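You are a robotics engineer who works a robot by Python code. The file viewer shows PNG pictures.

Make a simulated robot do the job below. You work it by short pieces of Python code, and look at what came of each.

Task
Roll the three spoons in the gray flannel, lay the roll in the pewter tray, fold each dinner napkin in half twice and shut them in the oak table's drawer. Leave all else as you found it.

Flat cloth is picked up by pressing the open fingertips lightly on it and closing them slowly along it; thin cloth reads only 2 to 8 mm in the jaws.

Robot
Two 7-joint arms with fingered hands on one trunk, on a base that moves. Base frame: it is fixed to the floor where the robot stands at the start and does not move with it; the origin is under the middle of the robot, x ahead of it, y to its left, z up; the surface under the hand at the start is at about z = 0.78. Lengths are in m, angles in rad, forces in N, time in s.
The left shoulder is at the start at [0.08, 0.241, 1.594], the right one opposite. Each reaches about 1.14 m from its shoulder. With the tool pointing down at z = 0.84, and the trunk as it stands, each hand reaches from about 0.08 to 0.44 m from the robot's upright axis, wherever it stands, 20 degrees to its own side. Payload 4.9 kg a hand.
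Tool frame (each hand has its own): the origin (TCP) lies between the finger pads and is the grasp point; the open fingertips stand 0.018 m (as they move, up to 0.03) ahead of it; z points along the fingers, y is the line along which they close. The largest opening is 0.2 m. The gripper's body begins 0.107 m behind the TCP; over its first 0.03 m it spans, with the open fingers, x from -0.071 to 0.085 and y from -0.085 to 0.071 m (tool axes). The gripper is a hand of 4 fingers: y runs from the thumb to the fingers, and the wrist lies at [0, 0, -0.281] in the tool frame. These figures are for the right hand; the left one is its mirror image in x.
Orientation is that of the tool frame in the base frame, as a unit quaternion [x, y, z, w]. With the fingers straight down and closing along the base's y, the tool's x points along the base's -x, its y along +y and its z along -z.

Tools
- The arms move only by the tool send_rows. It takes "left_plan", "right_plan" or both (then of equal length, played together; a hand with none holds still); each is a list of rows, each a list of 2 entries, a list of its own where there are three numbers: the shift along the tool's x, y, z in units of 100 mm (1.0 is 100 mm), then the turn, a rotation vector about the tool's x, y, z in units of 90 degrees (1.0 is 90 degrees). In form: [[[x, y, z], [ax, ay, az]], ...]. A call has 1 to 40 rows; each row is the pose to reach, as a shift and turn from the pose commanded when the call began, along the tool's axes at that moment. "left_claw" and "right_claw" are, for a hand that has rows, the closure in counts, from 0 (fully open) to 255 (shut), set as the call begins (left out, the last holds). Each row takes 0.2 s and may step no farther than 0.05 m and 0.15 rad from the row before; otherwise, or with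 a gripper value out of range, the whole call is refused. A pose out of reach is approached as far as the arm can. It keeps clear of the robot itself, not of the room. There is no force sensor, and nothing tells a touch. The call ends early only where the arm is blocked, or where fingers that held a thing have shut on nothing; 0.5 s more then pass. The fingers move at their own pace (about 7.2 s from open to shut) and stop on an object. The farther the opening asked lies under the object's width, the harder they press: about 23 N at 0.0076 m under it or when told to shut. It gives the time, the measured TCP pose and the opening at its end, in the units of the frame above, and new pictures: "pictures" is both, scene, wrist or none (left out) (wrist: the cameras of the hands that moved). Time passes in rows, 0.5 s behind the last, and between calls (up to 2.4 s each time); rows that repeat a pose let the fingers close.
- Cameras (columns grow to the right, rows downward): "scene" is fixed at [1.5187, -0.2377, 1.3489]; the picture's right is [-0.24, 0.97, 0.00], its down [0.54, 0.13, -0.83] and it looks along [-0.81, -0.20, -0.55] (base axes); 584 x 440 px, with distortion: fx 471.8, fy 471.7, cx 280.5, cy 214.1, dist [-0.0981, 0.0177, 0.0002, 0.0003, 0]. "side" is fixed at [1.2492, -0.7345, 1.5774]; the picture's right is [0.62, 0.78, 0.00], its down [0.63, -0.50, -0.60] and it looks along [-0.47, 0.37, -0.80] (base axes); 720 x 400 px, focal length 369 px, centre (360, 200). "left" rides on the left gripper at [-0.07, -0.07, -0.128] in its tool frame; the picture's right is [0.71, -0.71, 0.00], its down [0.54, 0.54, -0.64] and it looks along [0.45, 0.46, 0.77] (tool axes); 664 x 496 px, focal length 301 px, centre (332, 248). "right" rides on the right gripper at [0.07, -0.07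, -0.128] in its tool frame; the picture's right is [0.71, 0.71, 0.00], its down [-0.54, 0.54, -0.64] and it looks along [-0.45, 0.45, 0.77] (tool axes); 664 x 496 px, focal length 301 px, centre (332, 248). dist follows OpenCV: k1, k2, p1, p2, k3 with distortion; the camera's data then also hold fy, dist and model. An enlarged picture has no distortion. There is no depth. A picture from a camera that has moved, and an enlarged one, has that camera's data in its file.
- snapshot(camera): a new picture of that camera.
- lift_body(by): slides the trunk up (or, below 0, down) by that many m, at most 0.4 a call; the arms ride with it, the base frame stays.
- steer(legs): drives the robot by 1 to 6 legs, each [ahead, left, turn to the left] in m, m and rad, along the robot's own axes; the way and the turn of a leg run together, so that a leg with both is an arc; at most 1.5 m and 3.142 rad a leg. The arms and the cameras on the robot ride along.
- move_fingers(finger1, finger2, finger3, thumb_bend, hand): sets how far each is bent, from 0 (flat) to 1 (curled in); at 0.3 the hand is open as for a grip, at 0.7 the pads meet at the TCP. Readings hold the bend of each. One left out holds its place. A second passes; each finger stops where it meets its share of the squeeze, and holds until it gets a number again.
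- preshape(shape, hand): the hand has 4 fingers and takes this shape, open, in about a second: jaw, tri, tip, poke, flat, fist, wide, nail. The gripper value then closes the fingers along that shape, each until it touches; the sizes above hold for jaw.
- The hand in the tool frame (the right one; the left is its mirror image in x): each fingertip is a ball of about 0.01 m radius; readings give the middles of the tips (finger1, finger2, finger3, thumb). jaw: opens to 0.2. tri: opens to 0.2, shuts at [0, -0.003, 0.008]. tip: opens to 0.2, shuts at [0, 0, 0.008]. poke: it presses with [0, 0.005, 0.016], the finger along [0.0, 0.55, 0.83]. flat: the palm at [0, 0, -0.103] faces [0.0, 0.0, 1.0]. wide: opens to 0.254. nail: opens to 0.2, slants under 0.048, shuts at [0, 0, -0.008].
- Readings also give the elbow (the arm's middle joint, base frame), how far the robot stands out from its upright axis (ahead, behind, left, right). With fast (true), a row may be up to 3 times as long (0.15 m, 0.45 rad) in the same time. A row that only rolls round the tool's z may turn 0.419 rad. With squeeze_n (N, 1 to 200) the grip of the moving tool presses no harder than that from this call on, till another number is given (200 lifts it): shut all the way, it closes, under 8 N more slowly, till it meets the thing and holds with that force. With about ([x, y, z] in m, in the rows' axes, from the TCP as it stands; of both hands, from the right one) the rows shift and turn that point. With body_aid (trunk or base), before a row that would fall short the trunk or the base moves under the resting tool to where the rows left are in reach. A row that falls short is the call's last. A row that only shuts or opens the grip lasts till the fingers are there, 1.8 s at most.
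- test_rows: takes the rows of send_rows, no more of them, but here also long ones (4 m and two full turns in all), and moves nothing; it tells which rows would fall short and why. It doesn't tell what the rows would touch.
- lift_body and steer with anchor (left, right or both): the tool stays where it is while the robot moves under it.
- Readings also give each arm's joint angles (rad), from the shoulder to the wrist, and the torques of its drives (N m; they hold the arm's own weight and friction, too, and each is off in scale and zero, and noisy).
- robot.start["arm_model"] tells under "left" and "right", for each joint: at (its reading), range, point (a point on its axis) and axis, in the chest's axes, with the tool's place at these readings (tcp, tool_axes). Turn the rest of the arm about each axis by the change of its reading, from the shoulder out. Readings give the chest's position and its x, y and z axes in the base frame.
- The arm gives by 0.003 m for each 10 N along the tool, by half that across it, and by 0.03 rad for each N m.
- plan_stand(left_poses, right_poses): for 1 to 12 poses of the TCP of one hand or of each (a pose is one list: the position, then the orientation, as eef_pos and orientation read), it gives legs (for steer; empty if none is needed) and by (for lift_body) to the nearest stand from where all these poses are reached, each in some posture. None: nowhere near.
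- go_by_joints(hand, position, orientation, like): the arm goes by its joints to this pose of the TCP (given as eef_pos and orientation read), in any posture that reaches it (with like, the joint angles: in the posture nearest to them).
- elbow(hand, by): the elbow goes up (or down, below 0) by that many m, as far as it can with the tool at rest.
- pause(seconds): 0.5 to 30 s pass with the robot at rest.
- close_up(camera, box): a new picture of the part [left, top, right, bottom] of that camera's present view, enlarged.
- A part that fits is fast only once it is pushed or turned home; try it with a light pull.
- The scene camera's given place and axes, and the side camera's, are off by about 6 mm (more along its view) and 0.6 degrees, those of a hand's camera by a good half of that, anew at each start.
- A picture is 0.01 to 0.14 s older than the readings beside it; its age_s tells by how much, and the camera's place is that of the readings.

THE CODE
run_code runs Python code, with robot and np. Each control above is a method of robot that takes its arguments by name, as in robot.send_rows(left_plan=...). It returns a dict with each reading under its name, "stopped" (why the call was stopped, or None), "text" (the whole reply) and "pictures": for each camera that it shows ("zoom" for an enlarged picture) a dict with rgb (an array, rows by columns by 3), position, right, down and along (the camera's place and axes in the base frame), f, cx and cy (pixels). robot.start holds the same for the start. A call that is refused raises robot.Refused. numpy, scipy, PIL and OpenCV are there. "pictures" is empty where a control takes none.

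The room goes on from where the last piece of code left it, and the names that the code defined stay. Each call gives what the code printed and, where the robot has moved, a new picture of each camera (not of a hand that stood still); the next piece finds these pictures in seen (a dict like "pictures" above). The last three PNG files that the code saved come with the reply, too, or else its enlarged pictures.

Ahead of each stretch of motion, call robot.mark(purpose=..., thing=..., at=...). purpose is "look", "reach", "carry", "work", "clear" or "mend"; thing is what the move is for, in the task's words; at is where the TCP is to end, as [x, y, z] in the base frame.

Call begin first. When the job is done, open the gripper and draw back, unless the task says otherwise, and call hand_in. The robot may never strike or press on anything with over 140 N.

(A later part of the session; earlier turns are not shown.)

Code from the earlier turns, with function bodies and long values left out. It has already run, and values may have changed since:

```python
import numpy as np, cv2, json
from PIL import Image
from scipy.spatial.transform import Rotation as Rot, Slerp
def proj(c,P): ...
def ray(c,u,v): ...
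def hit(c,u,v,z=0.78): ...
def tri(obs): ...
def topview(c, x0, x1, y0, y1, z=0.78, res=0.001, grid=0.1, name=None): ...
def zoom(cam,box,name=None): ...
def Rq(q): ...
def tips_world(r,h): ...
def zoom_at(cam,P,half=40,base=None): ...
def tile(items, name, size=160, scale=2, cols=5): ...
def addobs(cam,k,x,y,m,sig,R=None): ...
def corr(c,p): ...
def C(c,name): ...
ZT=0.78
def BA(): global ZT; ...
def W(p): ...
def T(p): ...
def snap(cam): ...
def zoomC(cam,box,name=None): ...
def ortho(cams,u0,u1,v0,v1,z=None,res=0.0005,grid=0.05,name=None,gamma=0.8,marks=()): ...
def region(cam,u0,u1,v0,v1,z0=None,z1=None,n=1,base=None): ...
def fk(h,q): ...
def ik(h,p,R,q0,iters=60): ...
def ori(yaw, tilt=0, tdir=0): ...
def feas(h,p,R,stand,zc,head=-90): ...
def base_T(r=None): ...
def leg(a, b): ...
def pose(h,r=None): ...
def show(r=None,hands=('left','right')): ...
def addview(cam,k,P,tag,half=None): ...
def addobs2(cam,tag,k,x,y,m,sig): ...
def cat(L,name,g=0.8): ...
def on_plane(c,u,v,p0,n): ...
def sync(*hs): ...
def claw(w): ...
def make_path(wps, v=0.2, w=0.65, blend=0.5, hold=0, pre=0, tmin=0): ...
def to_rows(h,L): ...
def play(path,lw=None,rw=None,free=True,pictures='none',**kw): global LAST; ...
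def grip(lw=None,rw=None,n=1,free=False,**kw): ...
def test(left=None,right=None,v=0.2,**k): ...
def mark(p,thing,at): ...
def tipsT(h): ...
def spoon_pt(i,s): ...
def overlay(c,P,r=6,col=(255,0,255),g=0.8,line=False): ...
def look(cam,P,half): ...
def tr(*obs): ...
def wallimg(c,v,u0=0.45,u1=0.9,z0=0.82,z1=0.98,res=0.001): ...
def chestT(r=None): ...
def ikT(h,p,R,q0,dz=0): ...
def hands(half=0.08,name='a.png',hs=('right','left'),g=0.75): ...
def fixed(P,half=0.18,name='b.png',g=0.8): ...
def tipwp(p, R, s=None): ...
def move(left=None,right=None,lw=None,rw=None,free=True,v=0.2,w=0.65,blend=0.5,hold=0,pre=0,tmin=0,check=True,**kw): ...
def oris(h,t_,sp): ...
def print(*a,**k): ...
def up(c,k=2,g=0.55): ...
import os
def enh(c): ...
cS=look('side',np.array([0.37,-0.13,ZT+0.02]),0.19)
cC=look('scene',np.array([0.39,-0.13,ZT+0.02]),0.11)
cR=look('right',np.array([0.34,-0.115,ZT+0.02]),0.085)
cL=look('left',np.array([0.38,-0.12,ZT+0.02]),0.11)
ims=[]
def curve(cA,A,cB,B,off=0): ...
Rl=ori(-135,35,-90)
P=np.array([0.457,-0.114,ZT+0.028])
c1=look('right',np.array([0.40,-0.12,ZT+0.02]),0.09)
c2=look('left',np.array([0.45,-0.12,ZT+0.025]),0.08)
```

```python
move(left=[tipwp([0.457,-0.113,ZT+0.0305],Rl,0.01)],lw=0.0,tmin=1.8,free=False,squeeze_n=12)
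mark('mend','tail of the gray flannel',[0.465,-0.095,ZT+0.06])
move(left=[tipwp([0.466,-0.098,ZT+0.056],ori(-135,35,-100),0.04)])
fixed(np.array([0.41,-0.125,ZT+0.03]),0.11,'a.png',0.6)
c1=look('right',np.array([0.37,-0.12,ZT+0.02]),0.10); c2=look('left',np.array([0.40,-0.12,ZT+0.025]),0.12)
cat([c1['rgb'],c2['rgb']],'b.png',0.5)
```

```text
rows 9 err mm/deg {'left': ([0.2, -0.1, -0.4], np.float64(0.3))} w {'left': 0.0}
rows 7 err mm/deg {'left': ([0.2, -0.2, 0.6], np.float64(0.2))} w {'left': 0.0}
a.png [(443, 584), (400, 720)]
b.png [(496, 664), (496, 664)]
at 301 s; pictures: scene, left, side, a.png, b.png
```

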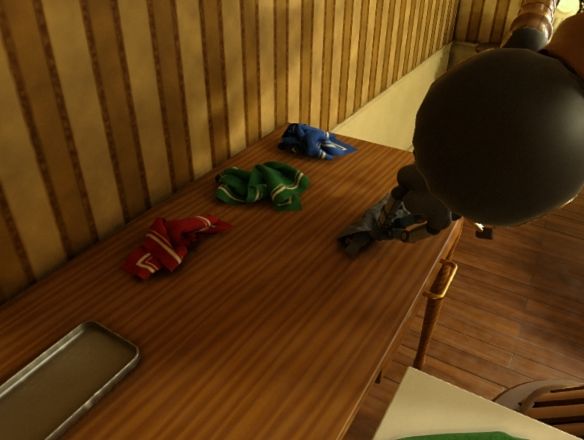

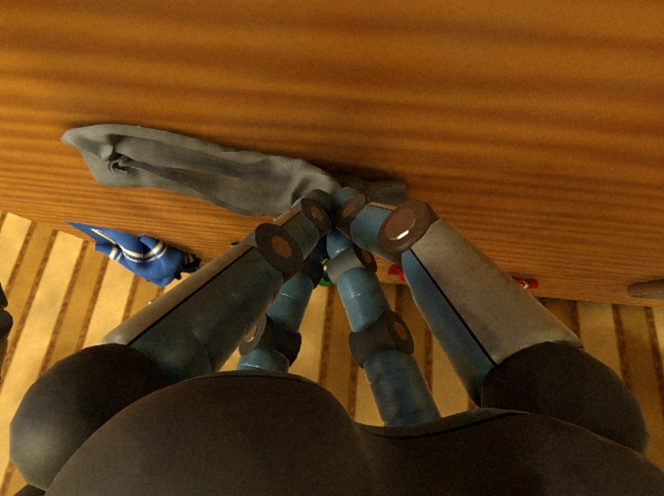

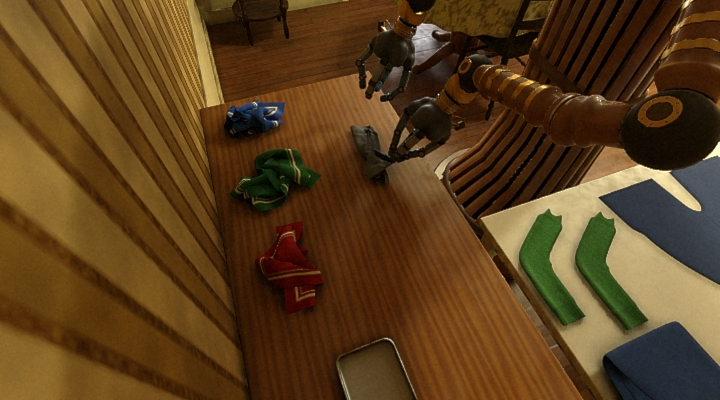

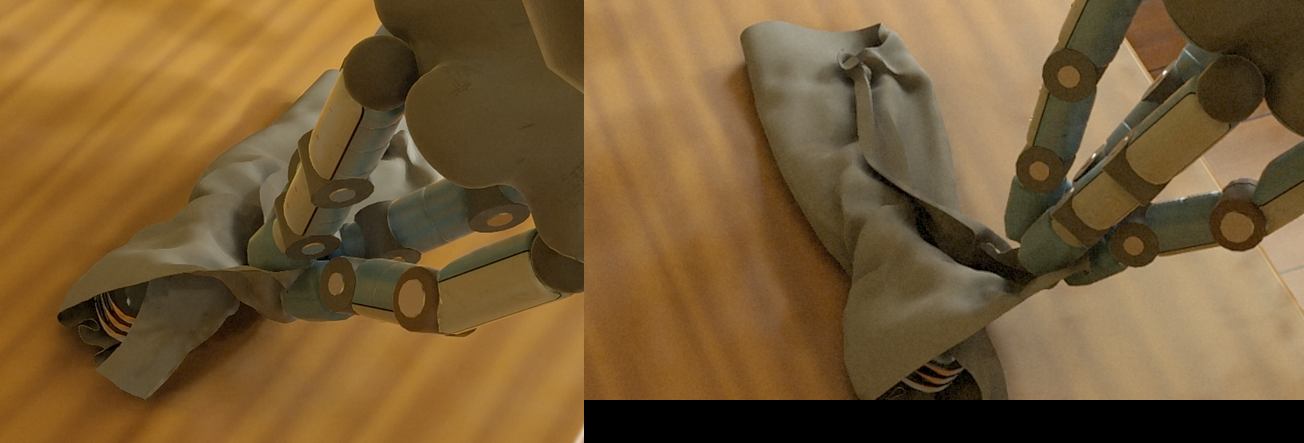

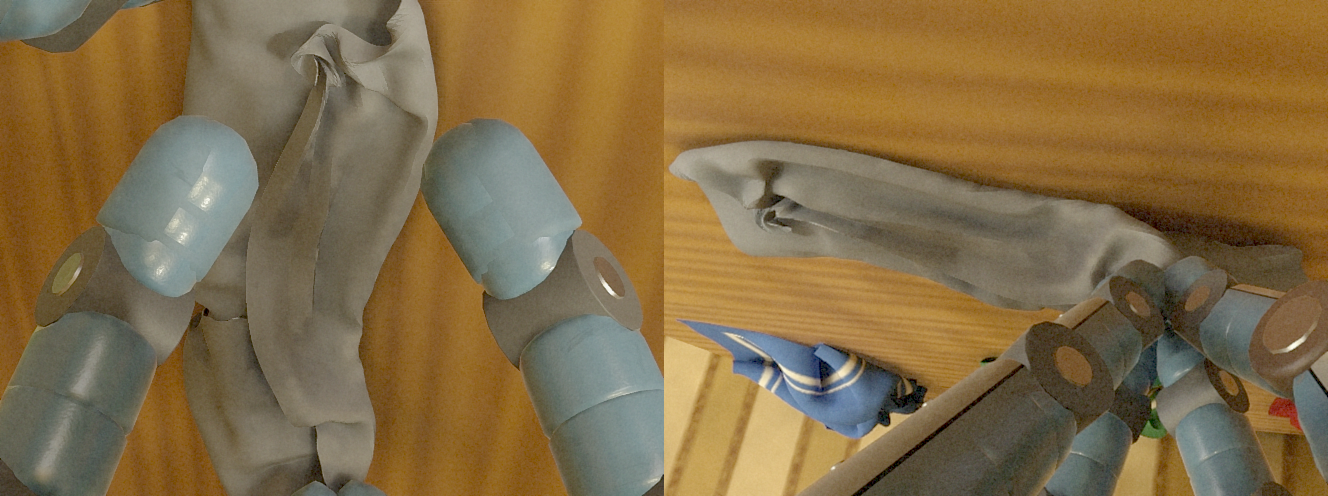

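```python
cs=fixed(np.array([0.41,-0.125,ZT+0.03]),0.11,'a.png',0.6)
E=curve(c1,[(315,85),(290,135),(260,190),(247,250),(250,320),(262,370),(290,415),(320,428)],cs[1],[(858,65),(865,85),(868,110),(865,150),(880,175),(915,200),(960,220),(1000,238),(1020,250)],584)
tr((c1,205,316),(cs[1],850-584,215))
tr((c1,310,55),(cs[1],850-584,60))
tr((c1,405,0),(cs[1],880-584,25))
```

```text
a.png [(443, 584), (400, 720)]
(315, 85) [ 0.3115 -0.1253  0.0184] 0.2
(290, 135) [ 0.3238 -0.129   0.0269] 0.0
(260, 190) [ 0.3371 -0.1335  0.0373] 0.0
(247, 250) [ 0.3732 -0.1446  0.0286] 0.0
(250, 320) [ 0.3988 -0.1425  0.0338] 0.2
(262, 370) [ 0.4162 -0.1368  0.0379] 0.1
(290, 415) [ 0.4322 -0.1262  0.0395] 0.1
(320, 428) [ 0.4388 -0.1171  0.0358] 0.1
[ 0.4073 -0.163   0.0318] err 2.3
[ 0.3044 -0.1271  0.0159] err 1.0
[ 0.2833 -0.1036  0.0107] err 0.0
at 301 s; pictures: a.png
```

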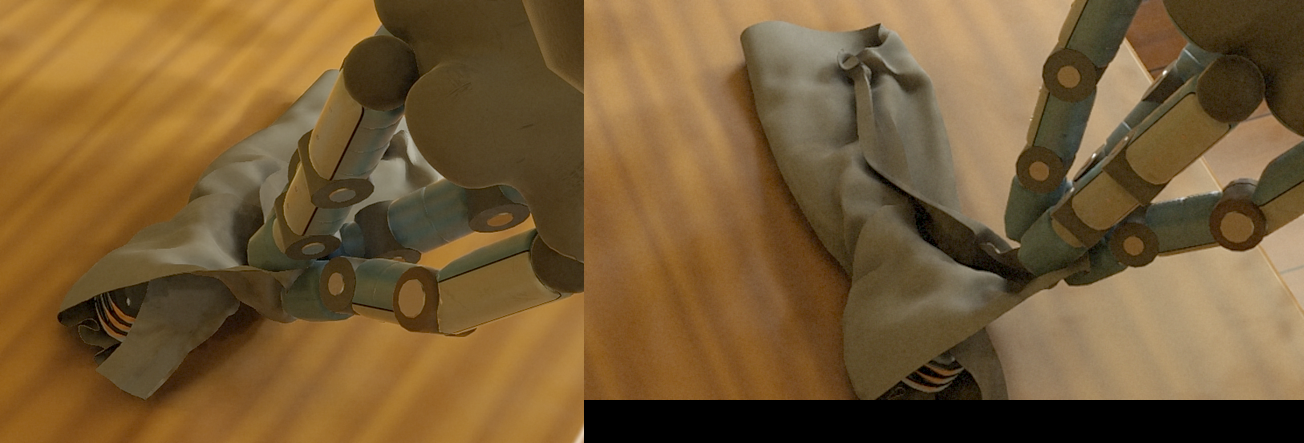

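```python
Rr=ori(45-12); P=np.array([0.319,-0.1275,ZT+0.0195])
mark('mend','tail of the gray flannel',P)
move(right=[tipwp(P+[-0.005,0.003,0.04],Rr,0.1),tipwp(P,Rr,0.05)],rw=0.028,free=False)
print(tipsT('right')-[0,0,ZT])
c1=look('right',P,0.06); c2=look('left',P,0.06); cat([c1['rgb'],c2['rgb']],'b.png',0.5)
fixed(P,0.06,'a.png',0.55)
```

```text
rows 12 err mm/deg {'right': ([0.8, 0.1, 0.4], np.float64(0.2))} w {'right': 0.0276}
[[ 0.3074754  -0.10840535  0.01971648]
 [ 0.33912179 -0.11391672  0.01974265]
 [ 0.33326602 -0.14686212  0.02049804]
 [ 0.29981491 -0.14133323  0.01967644]]
b.png [(496, 664), (496, 664)]
a.png [(443, 584), (400, 720)]
at 304 s; pictures: scene, right, side, b.png, a.png
```

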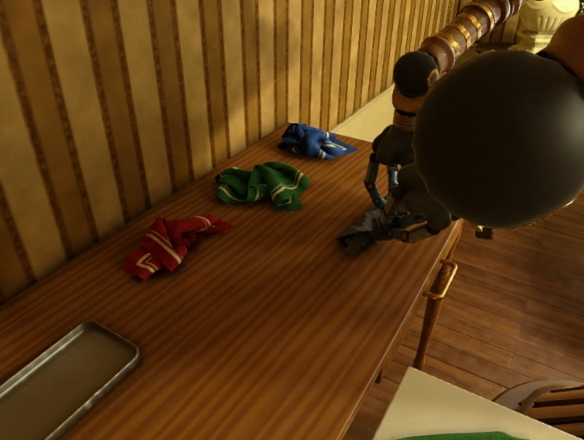

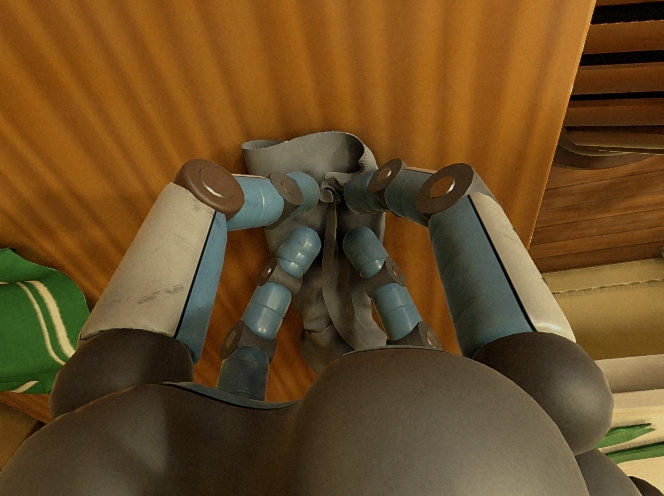

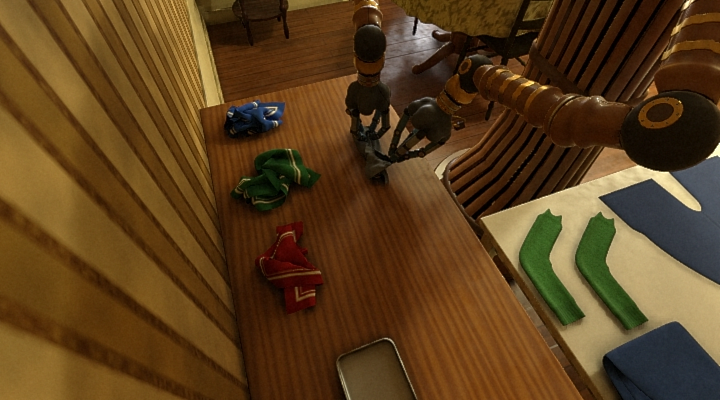

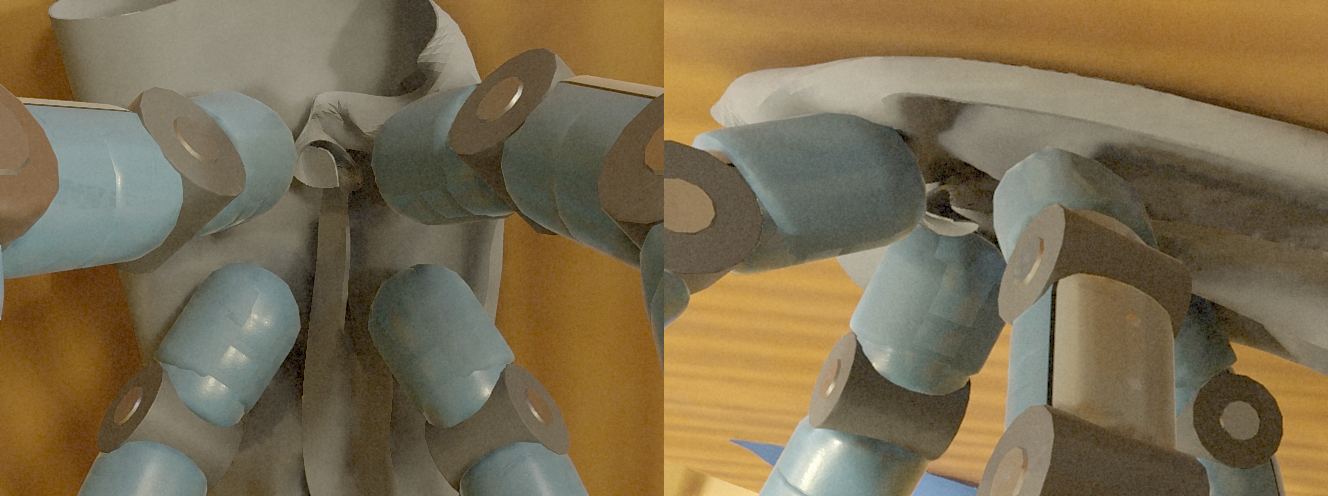

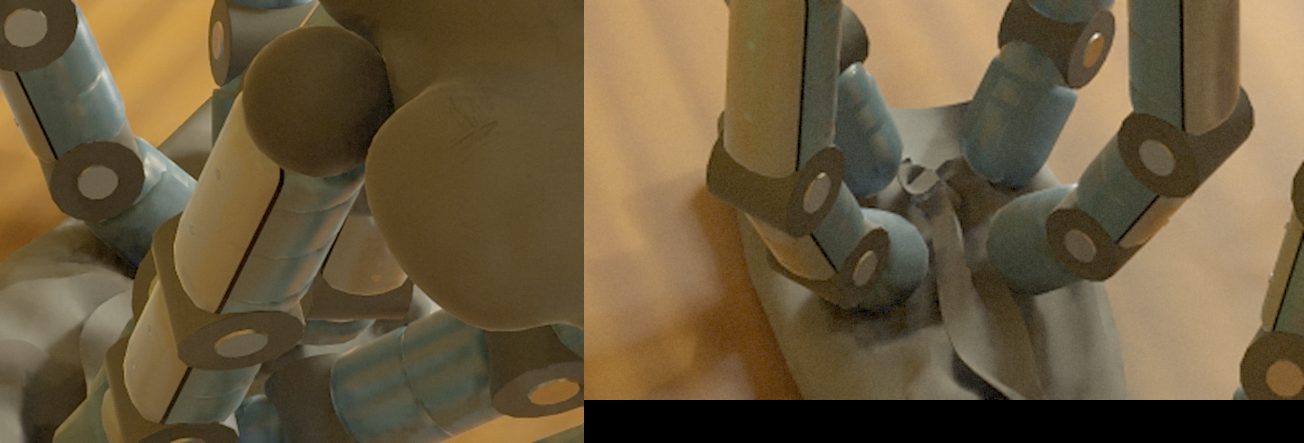

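```python
move(right=[tipwp(P+[0,0,-0.002],Rr,0.01)],rw=0.0,tmin=1.4,free=False,squeeze_n=14)
mark('mend','tail of the gray flannel',[0.312,-0.10,ZT+0.05])
move(right=[tipwp([0.316,-0.122,ZT+0.036],Rr,0.04),tipwp([0.312,-0.100,ZT+0.046],ori(36,12,-90),0.04)])
c1=look('right',np.array([0.33,-0.11,ZT+0.02]),0.10); c2=look('left',np.array([0.37,-0.11,ZT+0.025]),0.12); cat([c1['rgb'],c2['rgb']],'b.png',0.5)
fixed(np.array([0.38,-0.125,ZT+0.03]),0.11,'a.png',0.55)
```

```text
rows 7 err mm/deg {'right': ([0.8, -0.3, 2.0], np.float64(0.2))} w {'right': 0.0}
rows 9 err mm/deg {'right': ([0.7, -0.5, 0.4], np.float64(0.2))} w {'right': 0.0}
b.png [(496, 664), (496, 664)]
a.png [(443, 584), (400, 720)]
at 310 s; pictures: scene, right, side, b.png, a.png
```

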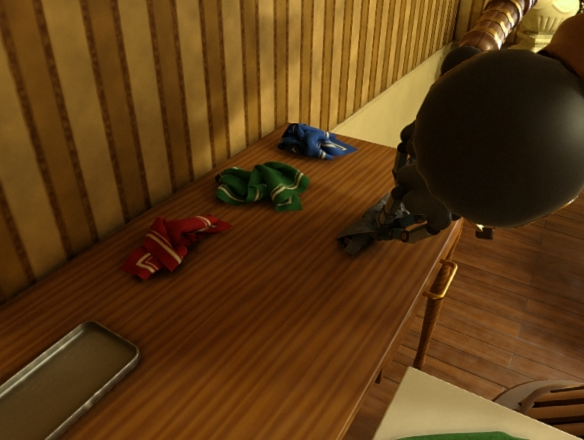

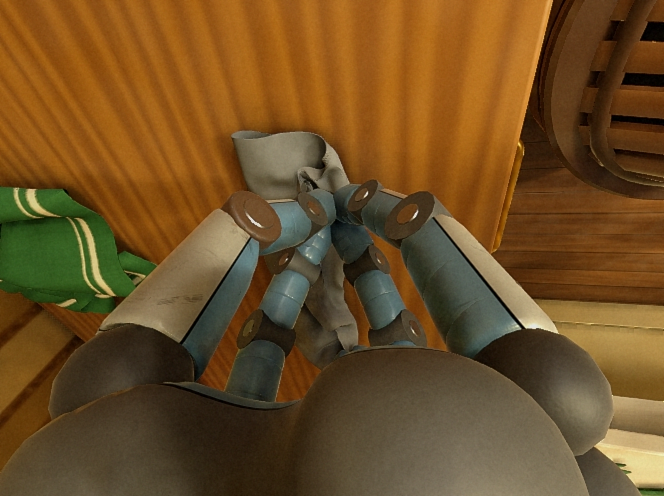

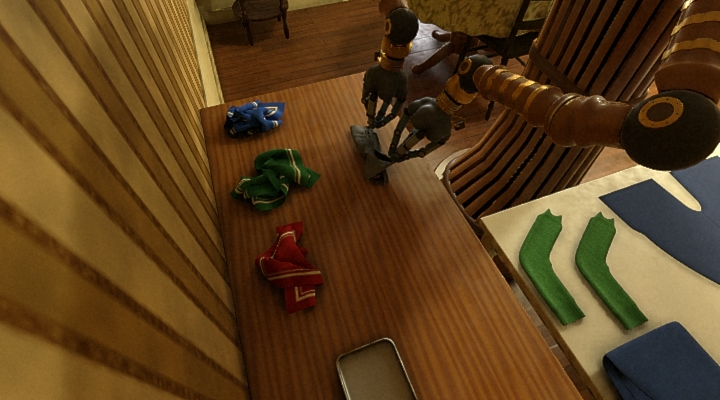

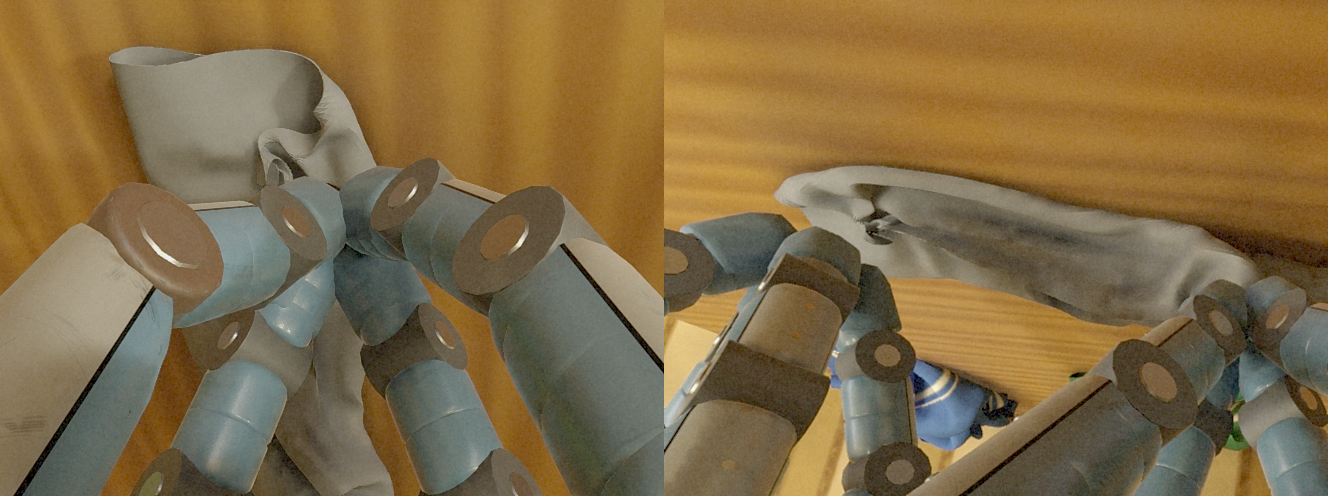

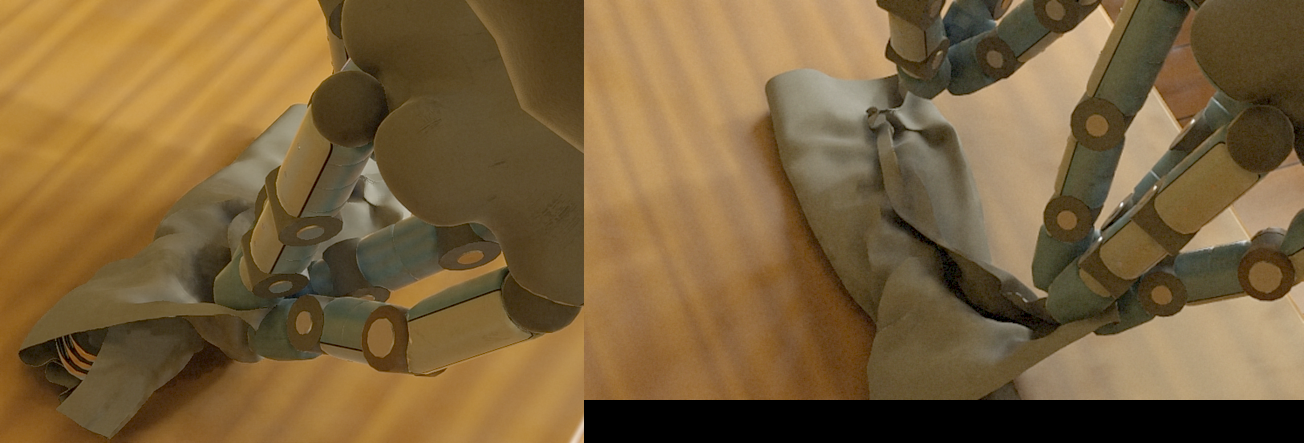

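```python
mark('mend','tail of the gray flannel',[0.49,-0.118,ZT+0.098])
move(left=[tipwp([0.488,-0.120,ZT+0.090],ori(-135,28,-150),0.04)],right=[tipwp([0.325,-0.112,ZT+0.068],ori(40,15,0),0.04)],rw=0.04)
c1=look('right',np.array([0.37,-0.12,ZT+0.03]),0.09); c2=look('left',np.array([0.39,-0.12,ZT+0.03]),0.12); cat([c1['rgb'],c2['rgb']],'b.png',0.5)
cs=fixed(np.array([0.40,-0.125,ZT+0.04]),0.11,'a.png',0.55)
```

```text
rows 9 err mm/deg {'left': ([0.4, -1.0, -0.6], np.float64(0.3)), 'right': ([0.1, 0.2, -0.5], np.float64(0.2))} w {'left': 0.0, 'right': 0.0412}
b.png [(496, 664), (496, 664)]
a.png [(443, 584), (400, 720)]
at 312 s; pictures: scene, right, left, side, b.png, a.png
```

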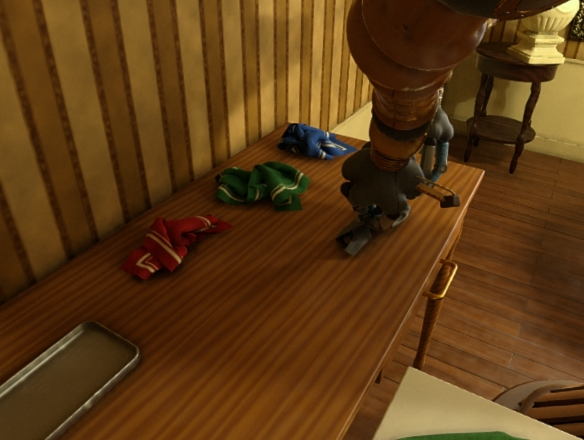

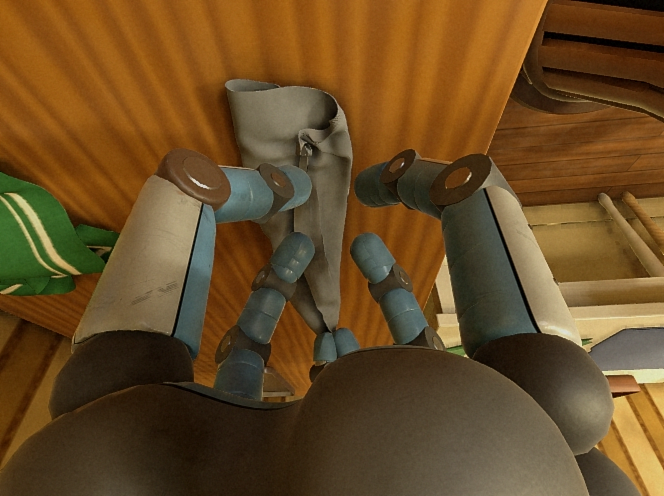

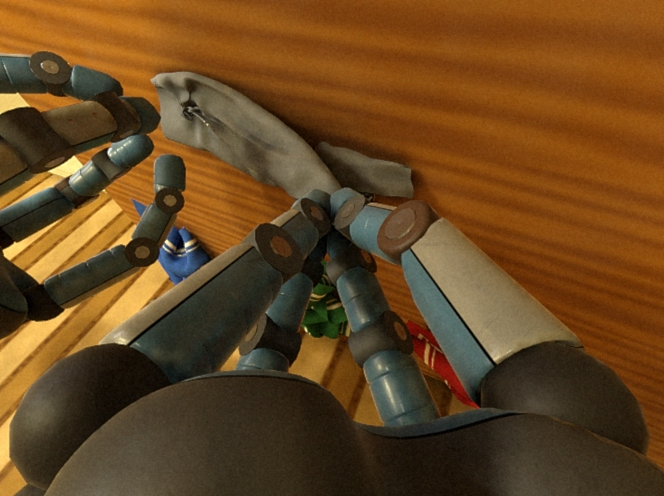

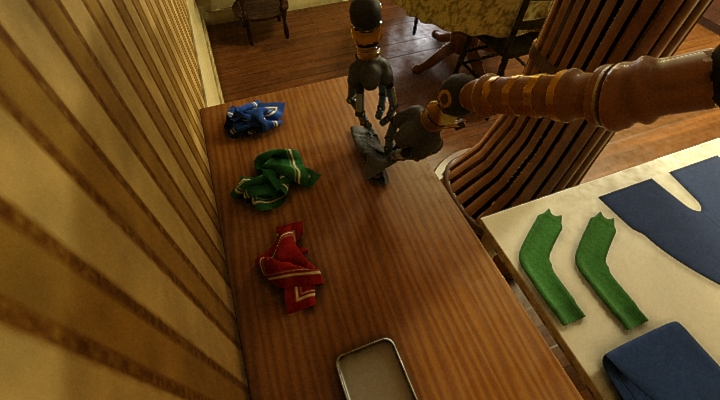

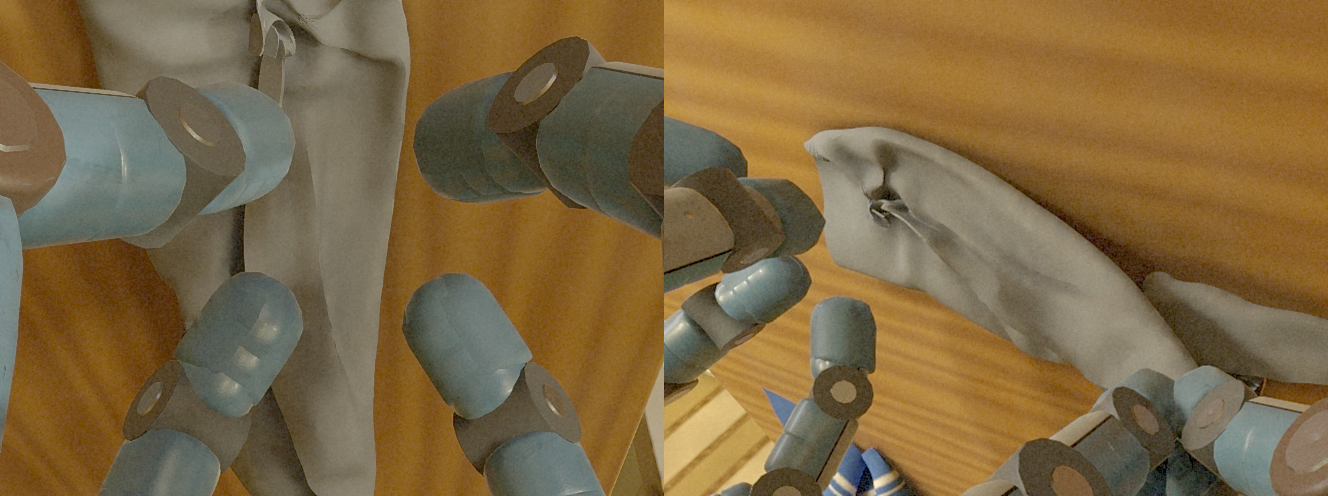

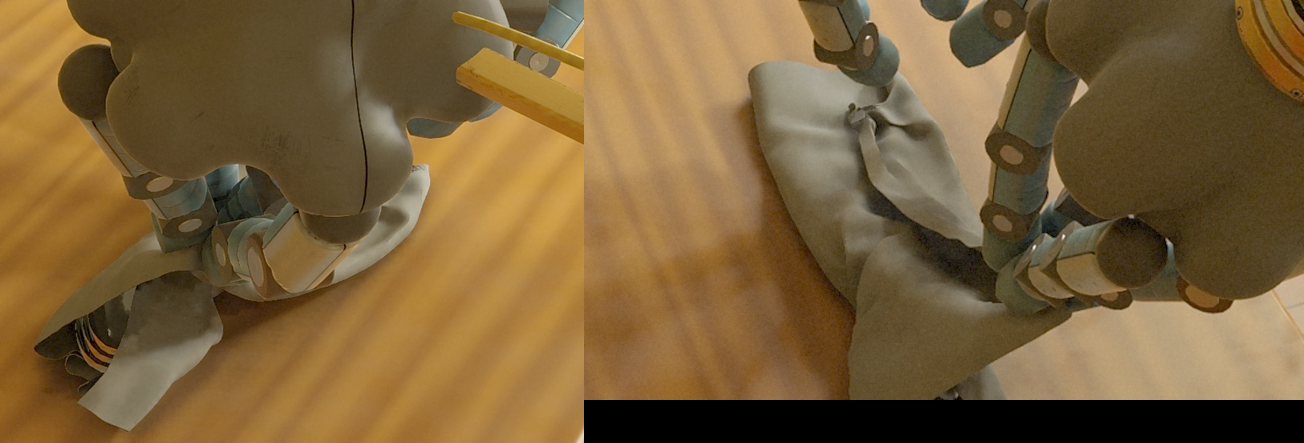

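```python
E=curve(cs[1],[(x-584,y) for x,y in [(860,135),(862,160),(875,188),(900,212),(920,225),(940,235),(975,249)]],c1,[(262,50),(258,85),(250,150),(245,210),(246,265),(255,330),(272,390),(290,440),(312,495)])
tr((cs[1],858-584,112),(c1,275,30),(c2,878-664,208))
print(tipsT('left')-[0,0,ZT])
```

```text
(276, 135) [ 0.33   -0.1345  0.0172] 0.0
(278, 160) [ 0.3369 -0.136   0.0092] 0.0
(291, 188) [ 0.3733 -0.1444  0.0292] 0.0
(316, 212) [ 0.4008 -0.1445  0.0414] 0.1
(336, 225) [ 0.4177 -0.1425  0.0495] 0.1
(356, 235) [ 0.4321 -0.1399  0.0567] 0.1
(391, 249) [ 0.4522 -0.1347  0.0663] 0.8
[ 0.3129 -0.128   0.0121] err 1.2
[[ 0.47982046 -0.1156814   0.08666821]
 [ 0.47840682 -0.12940117  0.08985716]
 [ 0.49220327 -0.13139091  0.08489137]
 [ 0.49292731 -0.11554847  0.08247623]]
at 312 s; pictures: none, as the robot has not moved
```

```python
Rr=ori(45,22,0); Rl=ori(-135,42,-170); P=np.array([0.408,-0.138,ZT+0.046])
mark('mend','tail of the gray flannel',P)
L=[tipwp([0.492,-0.119,ZT+0.090],Rl,0.05),tipwp([0.492,-0.119,ZT+0.090],Rl,0.05)]
Rw=[tipwp(P+[-0.022,-0.003,0.028],Rr,0.06),tipwp(P,Rr,0.04)]
move(left=L,right=Rw,rw=0.04,free=False)
print(tipsT('right')-[0,0,ZT])
c1=look('right',P,0.06); c2=look('left',P,0.07); cat([c1['rgb'],c2['rgb']],'b.png',0.5)
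cs=fixed(P,0.06,'a.png',0.55)
```

```text
rows 13 err mm/deg {'left': ([-0.6, 0.5, -0.2], np.float64(0.2)), 'right': ([0.6, 1.0, 0.5], np.float64(0.4))} w {'left': 0.0, 'right': 0.0412}
[[ 0.38831876 -0.11478078  0.03809565]
 [ 0.42839705 -0.11606248  0.0538544 ]
 [ 0.42817127 -0.15812939  0.0551598 ]
 [ 0.38891417 -0.15798196  0.03887275]]
b.png [(496, 664), (496, 664)]
a.png [(443, 584), (400, 720)]
at 316 s; pictures: scene, right, left, side, b.png, a.png
```

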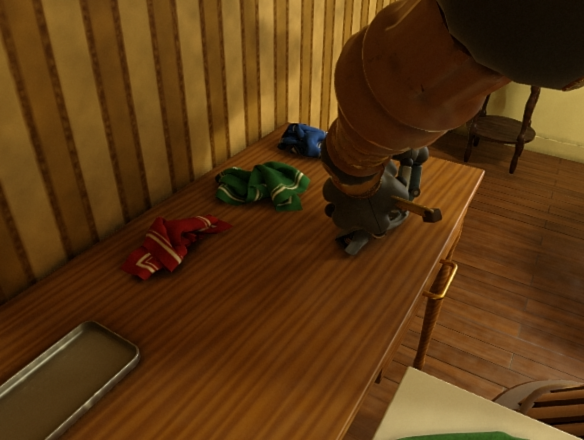

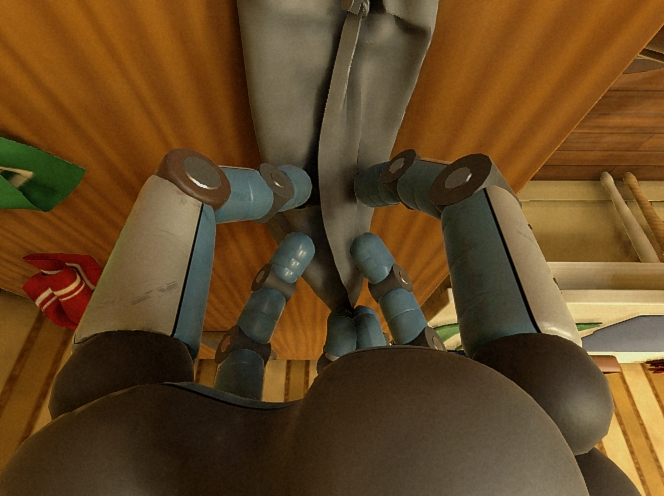

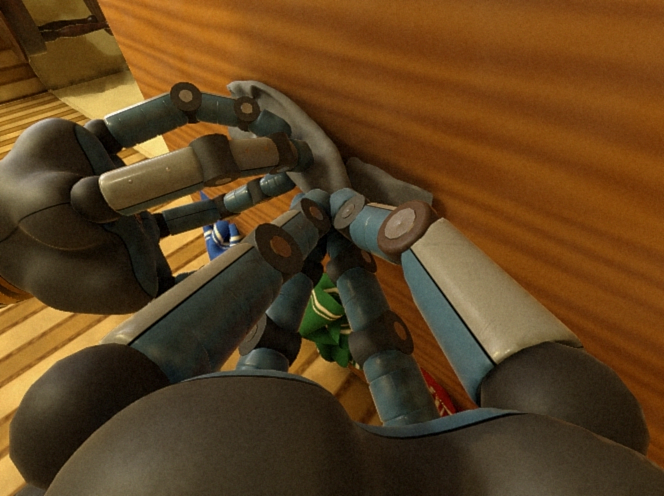

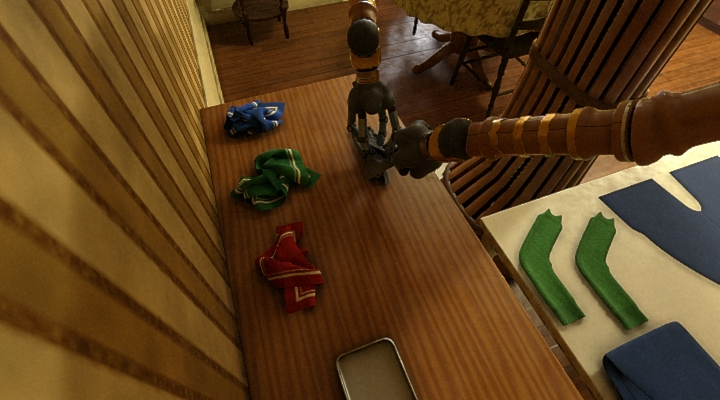

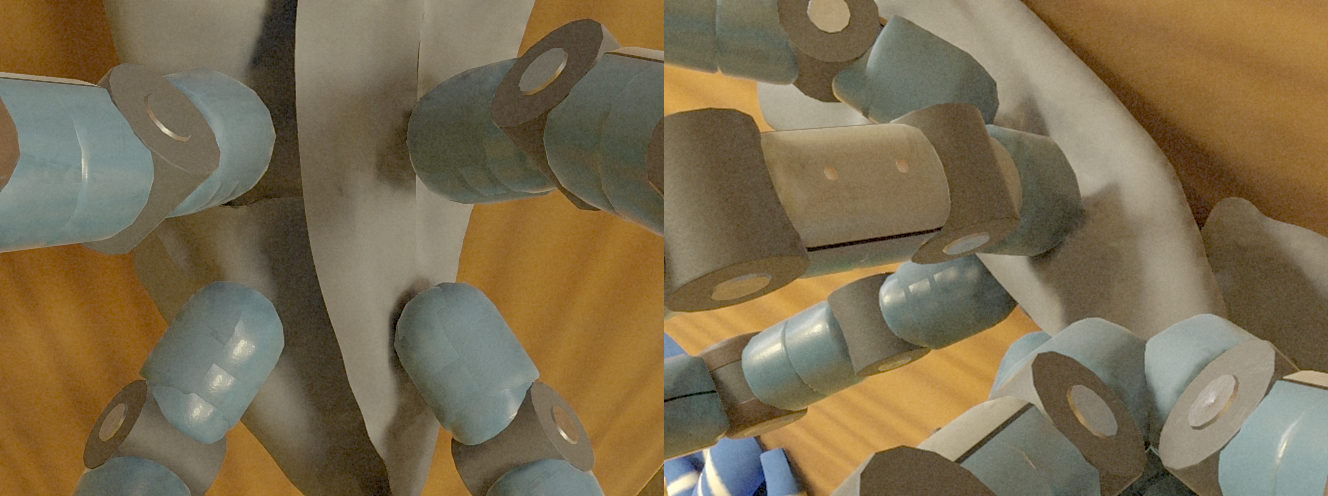

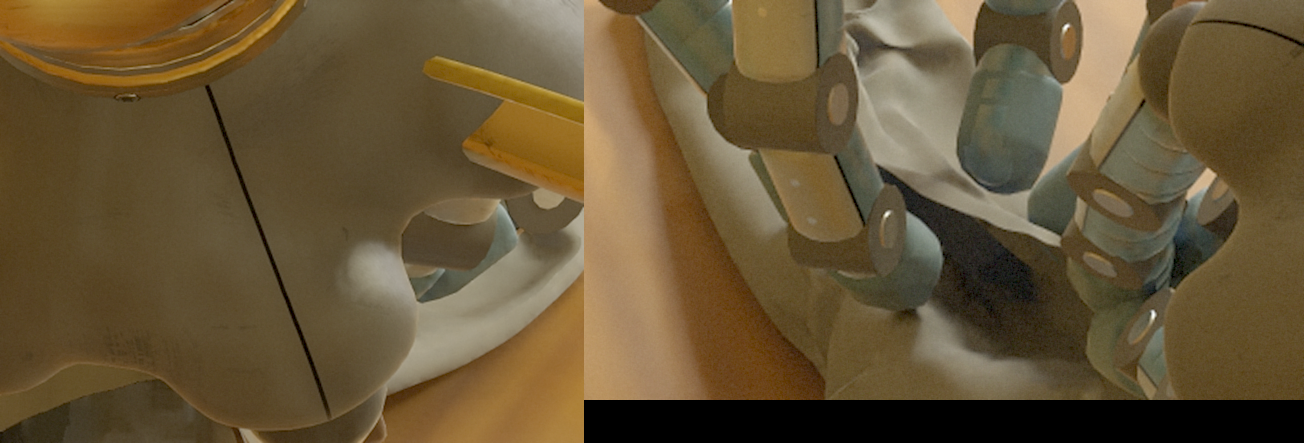

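```python
Rr2=Rot.from_euler('x',22,degrees=True).as_matrix()@Rr; print(Rr2[:,2])
far=np.array([0.4085,-0.157,ZT+0.0445]); P2=far+0.021*np.array([0,np.cos(np.radians(22)),np.sin(np.radians(22))])
P3=P2+[0,0.010,-0.004]
move(right=[tipwp(P2,Rr2,0.03),tipwp(P3,Rr2,0.02)],free=False)
print(tipsT('right')-[0,0,ZT])
c1=look('right',P,0.06); c2=look('left',P,0.07); cat([c1['rgb'],c2['rgb']],'b.png',0.5)
cs=fixed(P,0.06,'a.png',0.55)
```

```text
[ 0.37460659  0.34732919 -0.8596699 ]
rows 9 err mm/deg {'right': ([0.5, 0.7, 0.6], np.float64(0.6))} w {'right': 0.0412}
[[ 0.3885746  -0.10316814  0.04942378]
 [ 0.42869006 -0.11004394  0.06355612]
 [ 0.42864912 -0.14956234  0.04907598]
 [ 0.38935867 -0.14353795  0.03403015]]
b.png [(496, 664), (496, 664)]
a.png [(443, 584), (400, 720)]
at 318 s; pictures: scene, right, side, b.png, a.png
```

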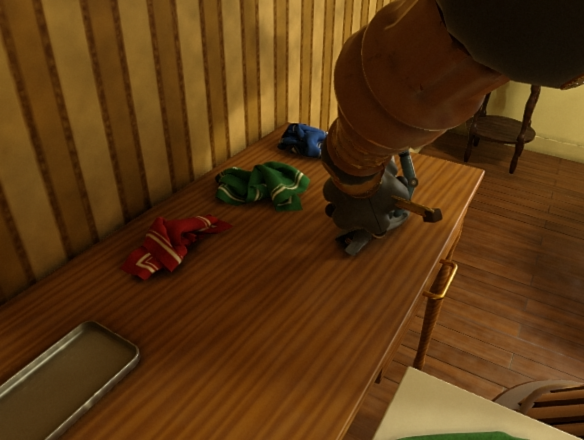

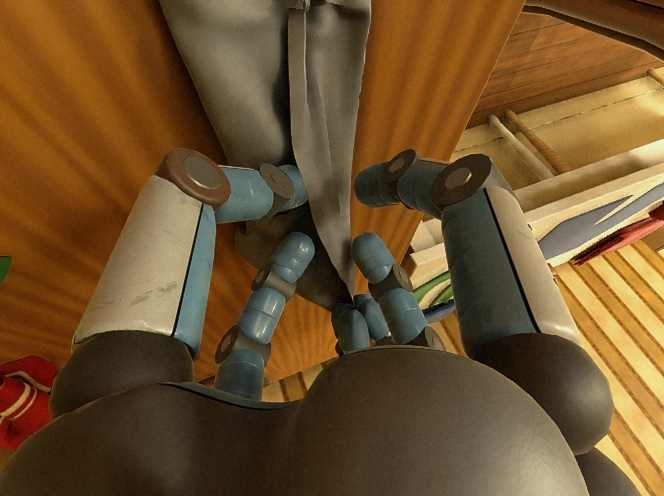

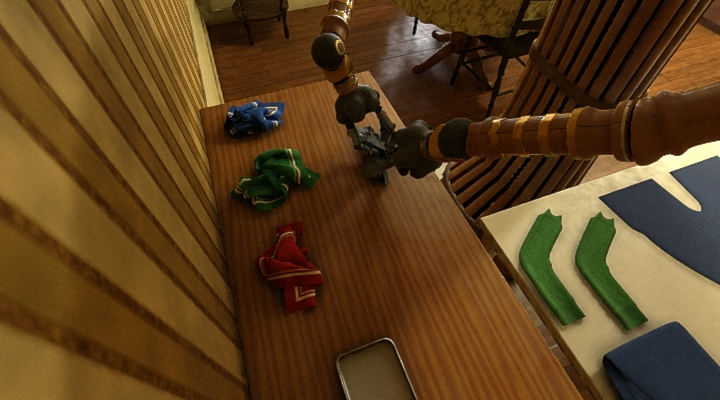

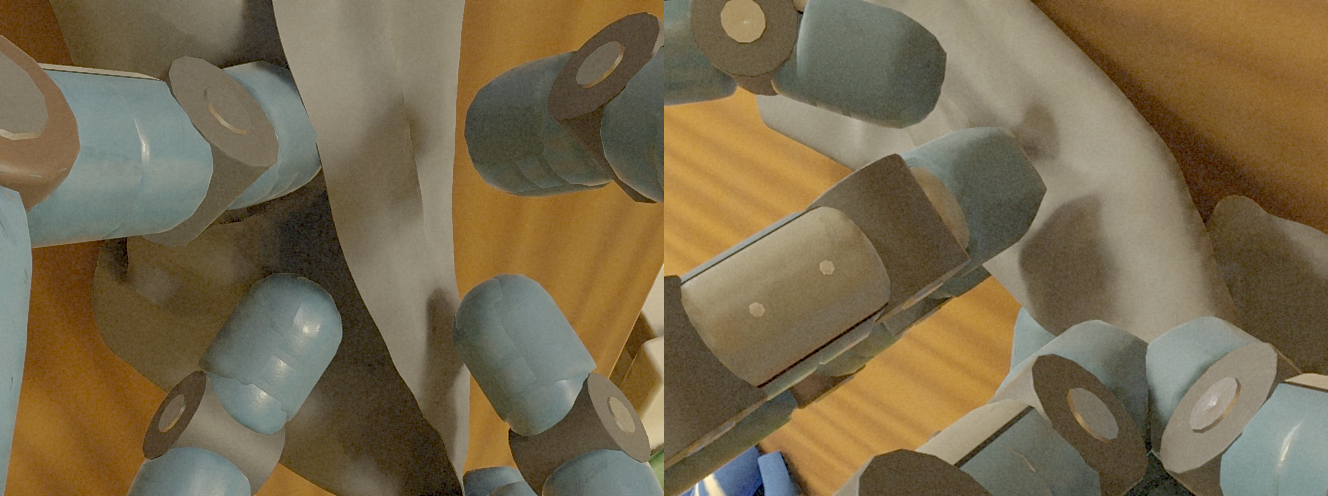

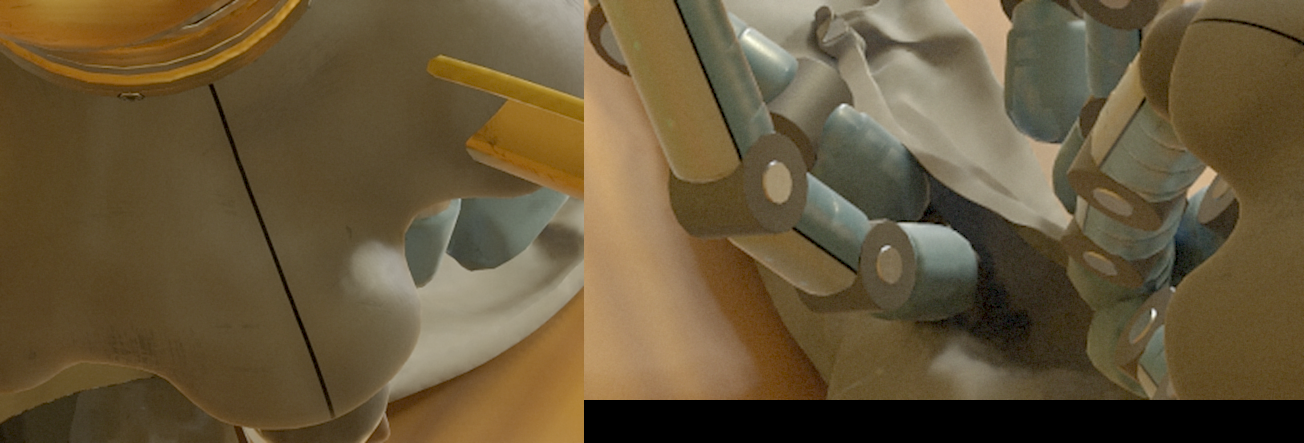

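```python
P4=P3+[-0.004,0.014,-0.009]; P5=P3+[-0.042,0.030,-0.016]
mark('mend','tail of the gray flannel',P5)
move(right=[tipwp(P4,Rr2,0.025),tipwp(P5,Rr2,0.035)],free=False)
print(tipsT('right')-[0,0,ZT])
c1=look('right',P5,0.09); c2=look('left',P5,0.09); cat([c1['rgb'],c2['rgb']],'b.png',0.5)
cs=fixed(P5,0.08,'a.png',0.55)
```

```text
rows 12 err mm/deg {'right': ([0.5, 0.7, -0.3], np.float64(0.6))} w {'right': 0.0412}
[[ 0.34666109 -0.07316418  0.03252378]
 [ 0.38677655 -0.08003998  0.04665612]
 [ 0.38673561 -0.11955838  0.03217598]
 [ 0.34744516 -0.11353399  0.01713015]]
b.png [(496, 664), (496, 664)]
a.png [(443, 584), (400, 720)]
at 321 s; pictures: scene, right, side, b.png, a.png
```

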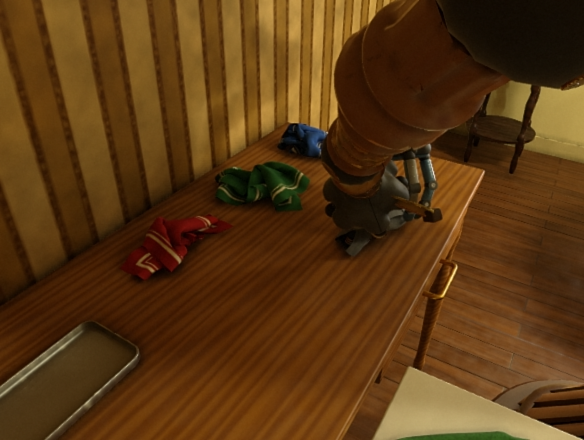

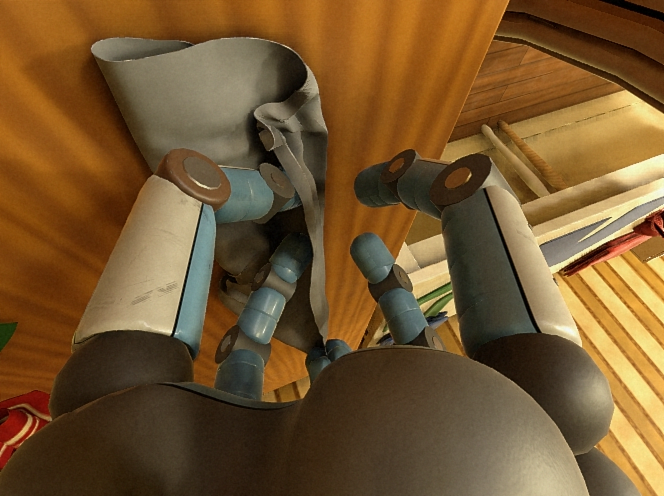

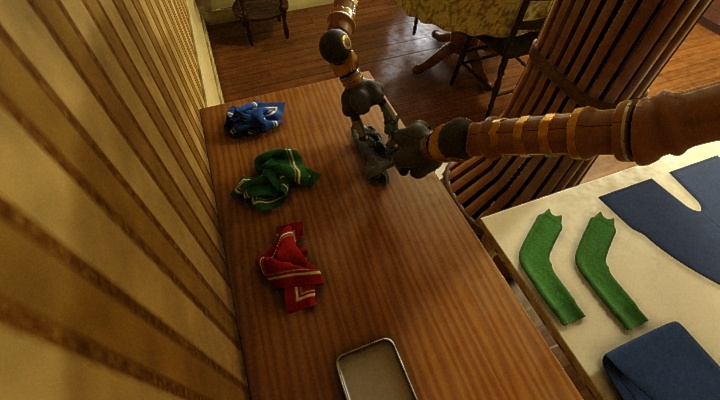

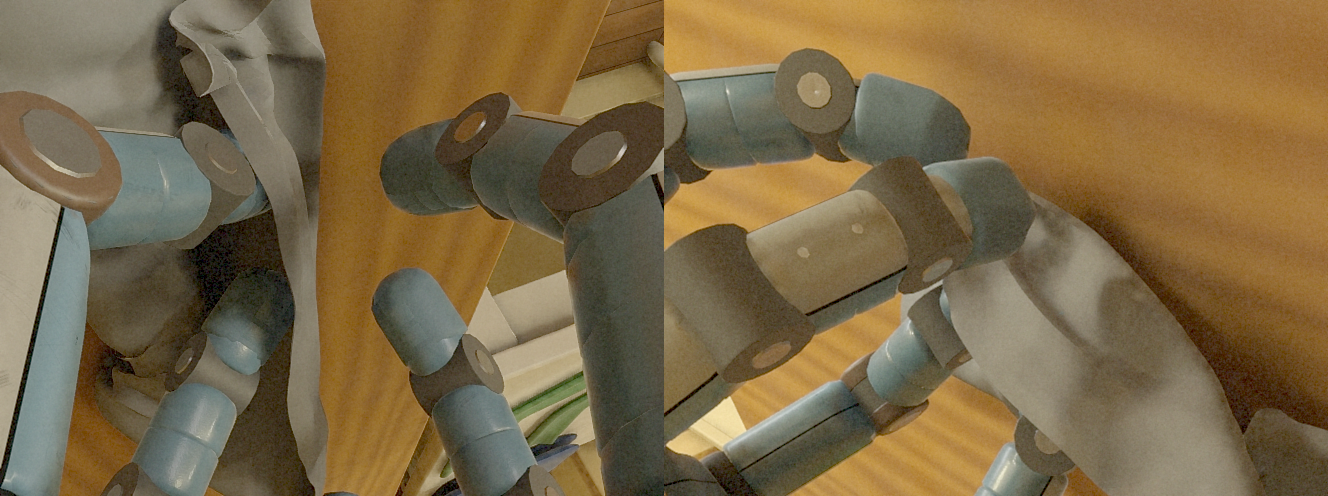

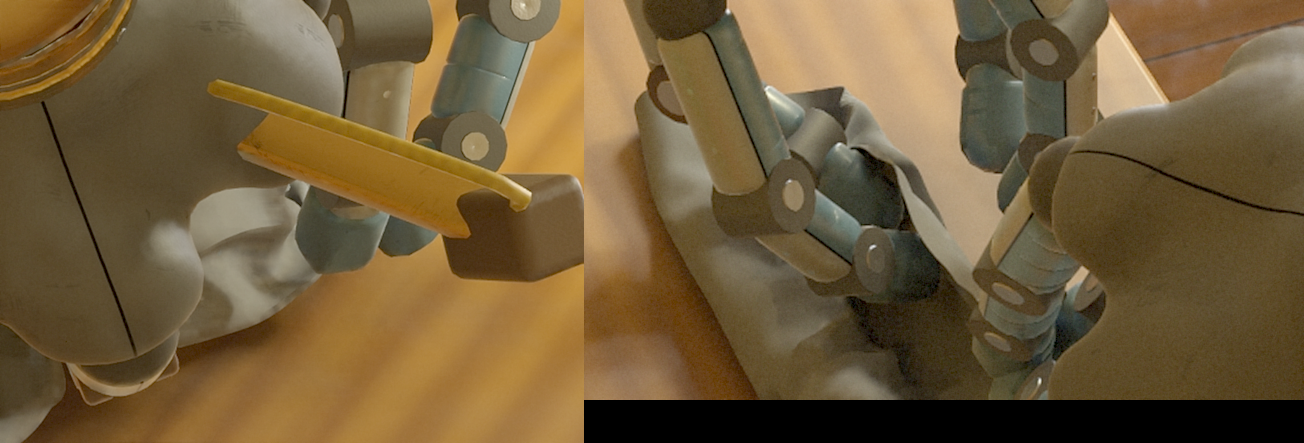

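```python
P6=np.array([0.343,-0.094,ZT+0.0245])
move(right=[tipwp(P6,Rr2,0.017)],rw=0.0,tmin=1.8,free=False,squeeze_n=12)
mark('mend','tail of the gray flannel',[0.335,-0.07,ZT+0.055])
move(right=[tipwp([0.337,-0.080,ZT+0.048],ori(45,10,0),0.05)],left=[tipwp([0.485,-0.105,ZT+0.072],ori(-135,30,-135),0.05)])
c1=look('right',np.array([0.34,-0.10,ZT+0.02]),0.11); c2=look('left',np.array([0.39,-0.11,ZT+0.025]),0.12); cat([c1['rgb'],c2['rgb']],'b.png',0.5)
cs=fixed(np.array([0.39,-0.115,ZT+0.03]),0.12,'a.png',0.55)
```

```text
rows 10 err mm/deg {'right': ([5.3, -0.2, 2.8], np.float64(0.5))} w {'right': 0.0}
rows 6 err mm/deg {'left': ([-4.1, 1.6, -0.0], np.float64(0.6)), 'right': ([3.9, 0.2, 1.4], np.float64(0.5))} w {'left': 0.0, 'right': 0.0}
b.png [(496, 664), (496, 664)]
a.png [(443, 584), (400, 720)]
at 329 s; pictures: scene, right, left, side, b.png, a.png
```

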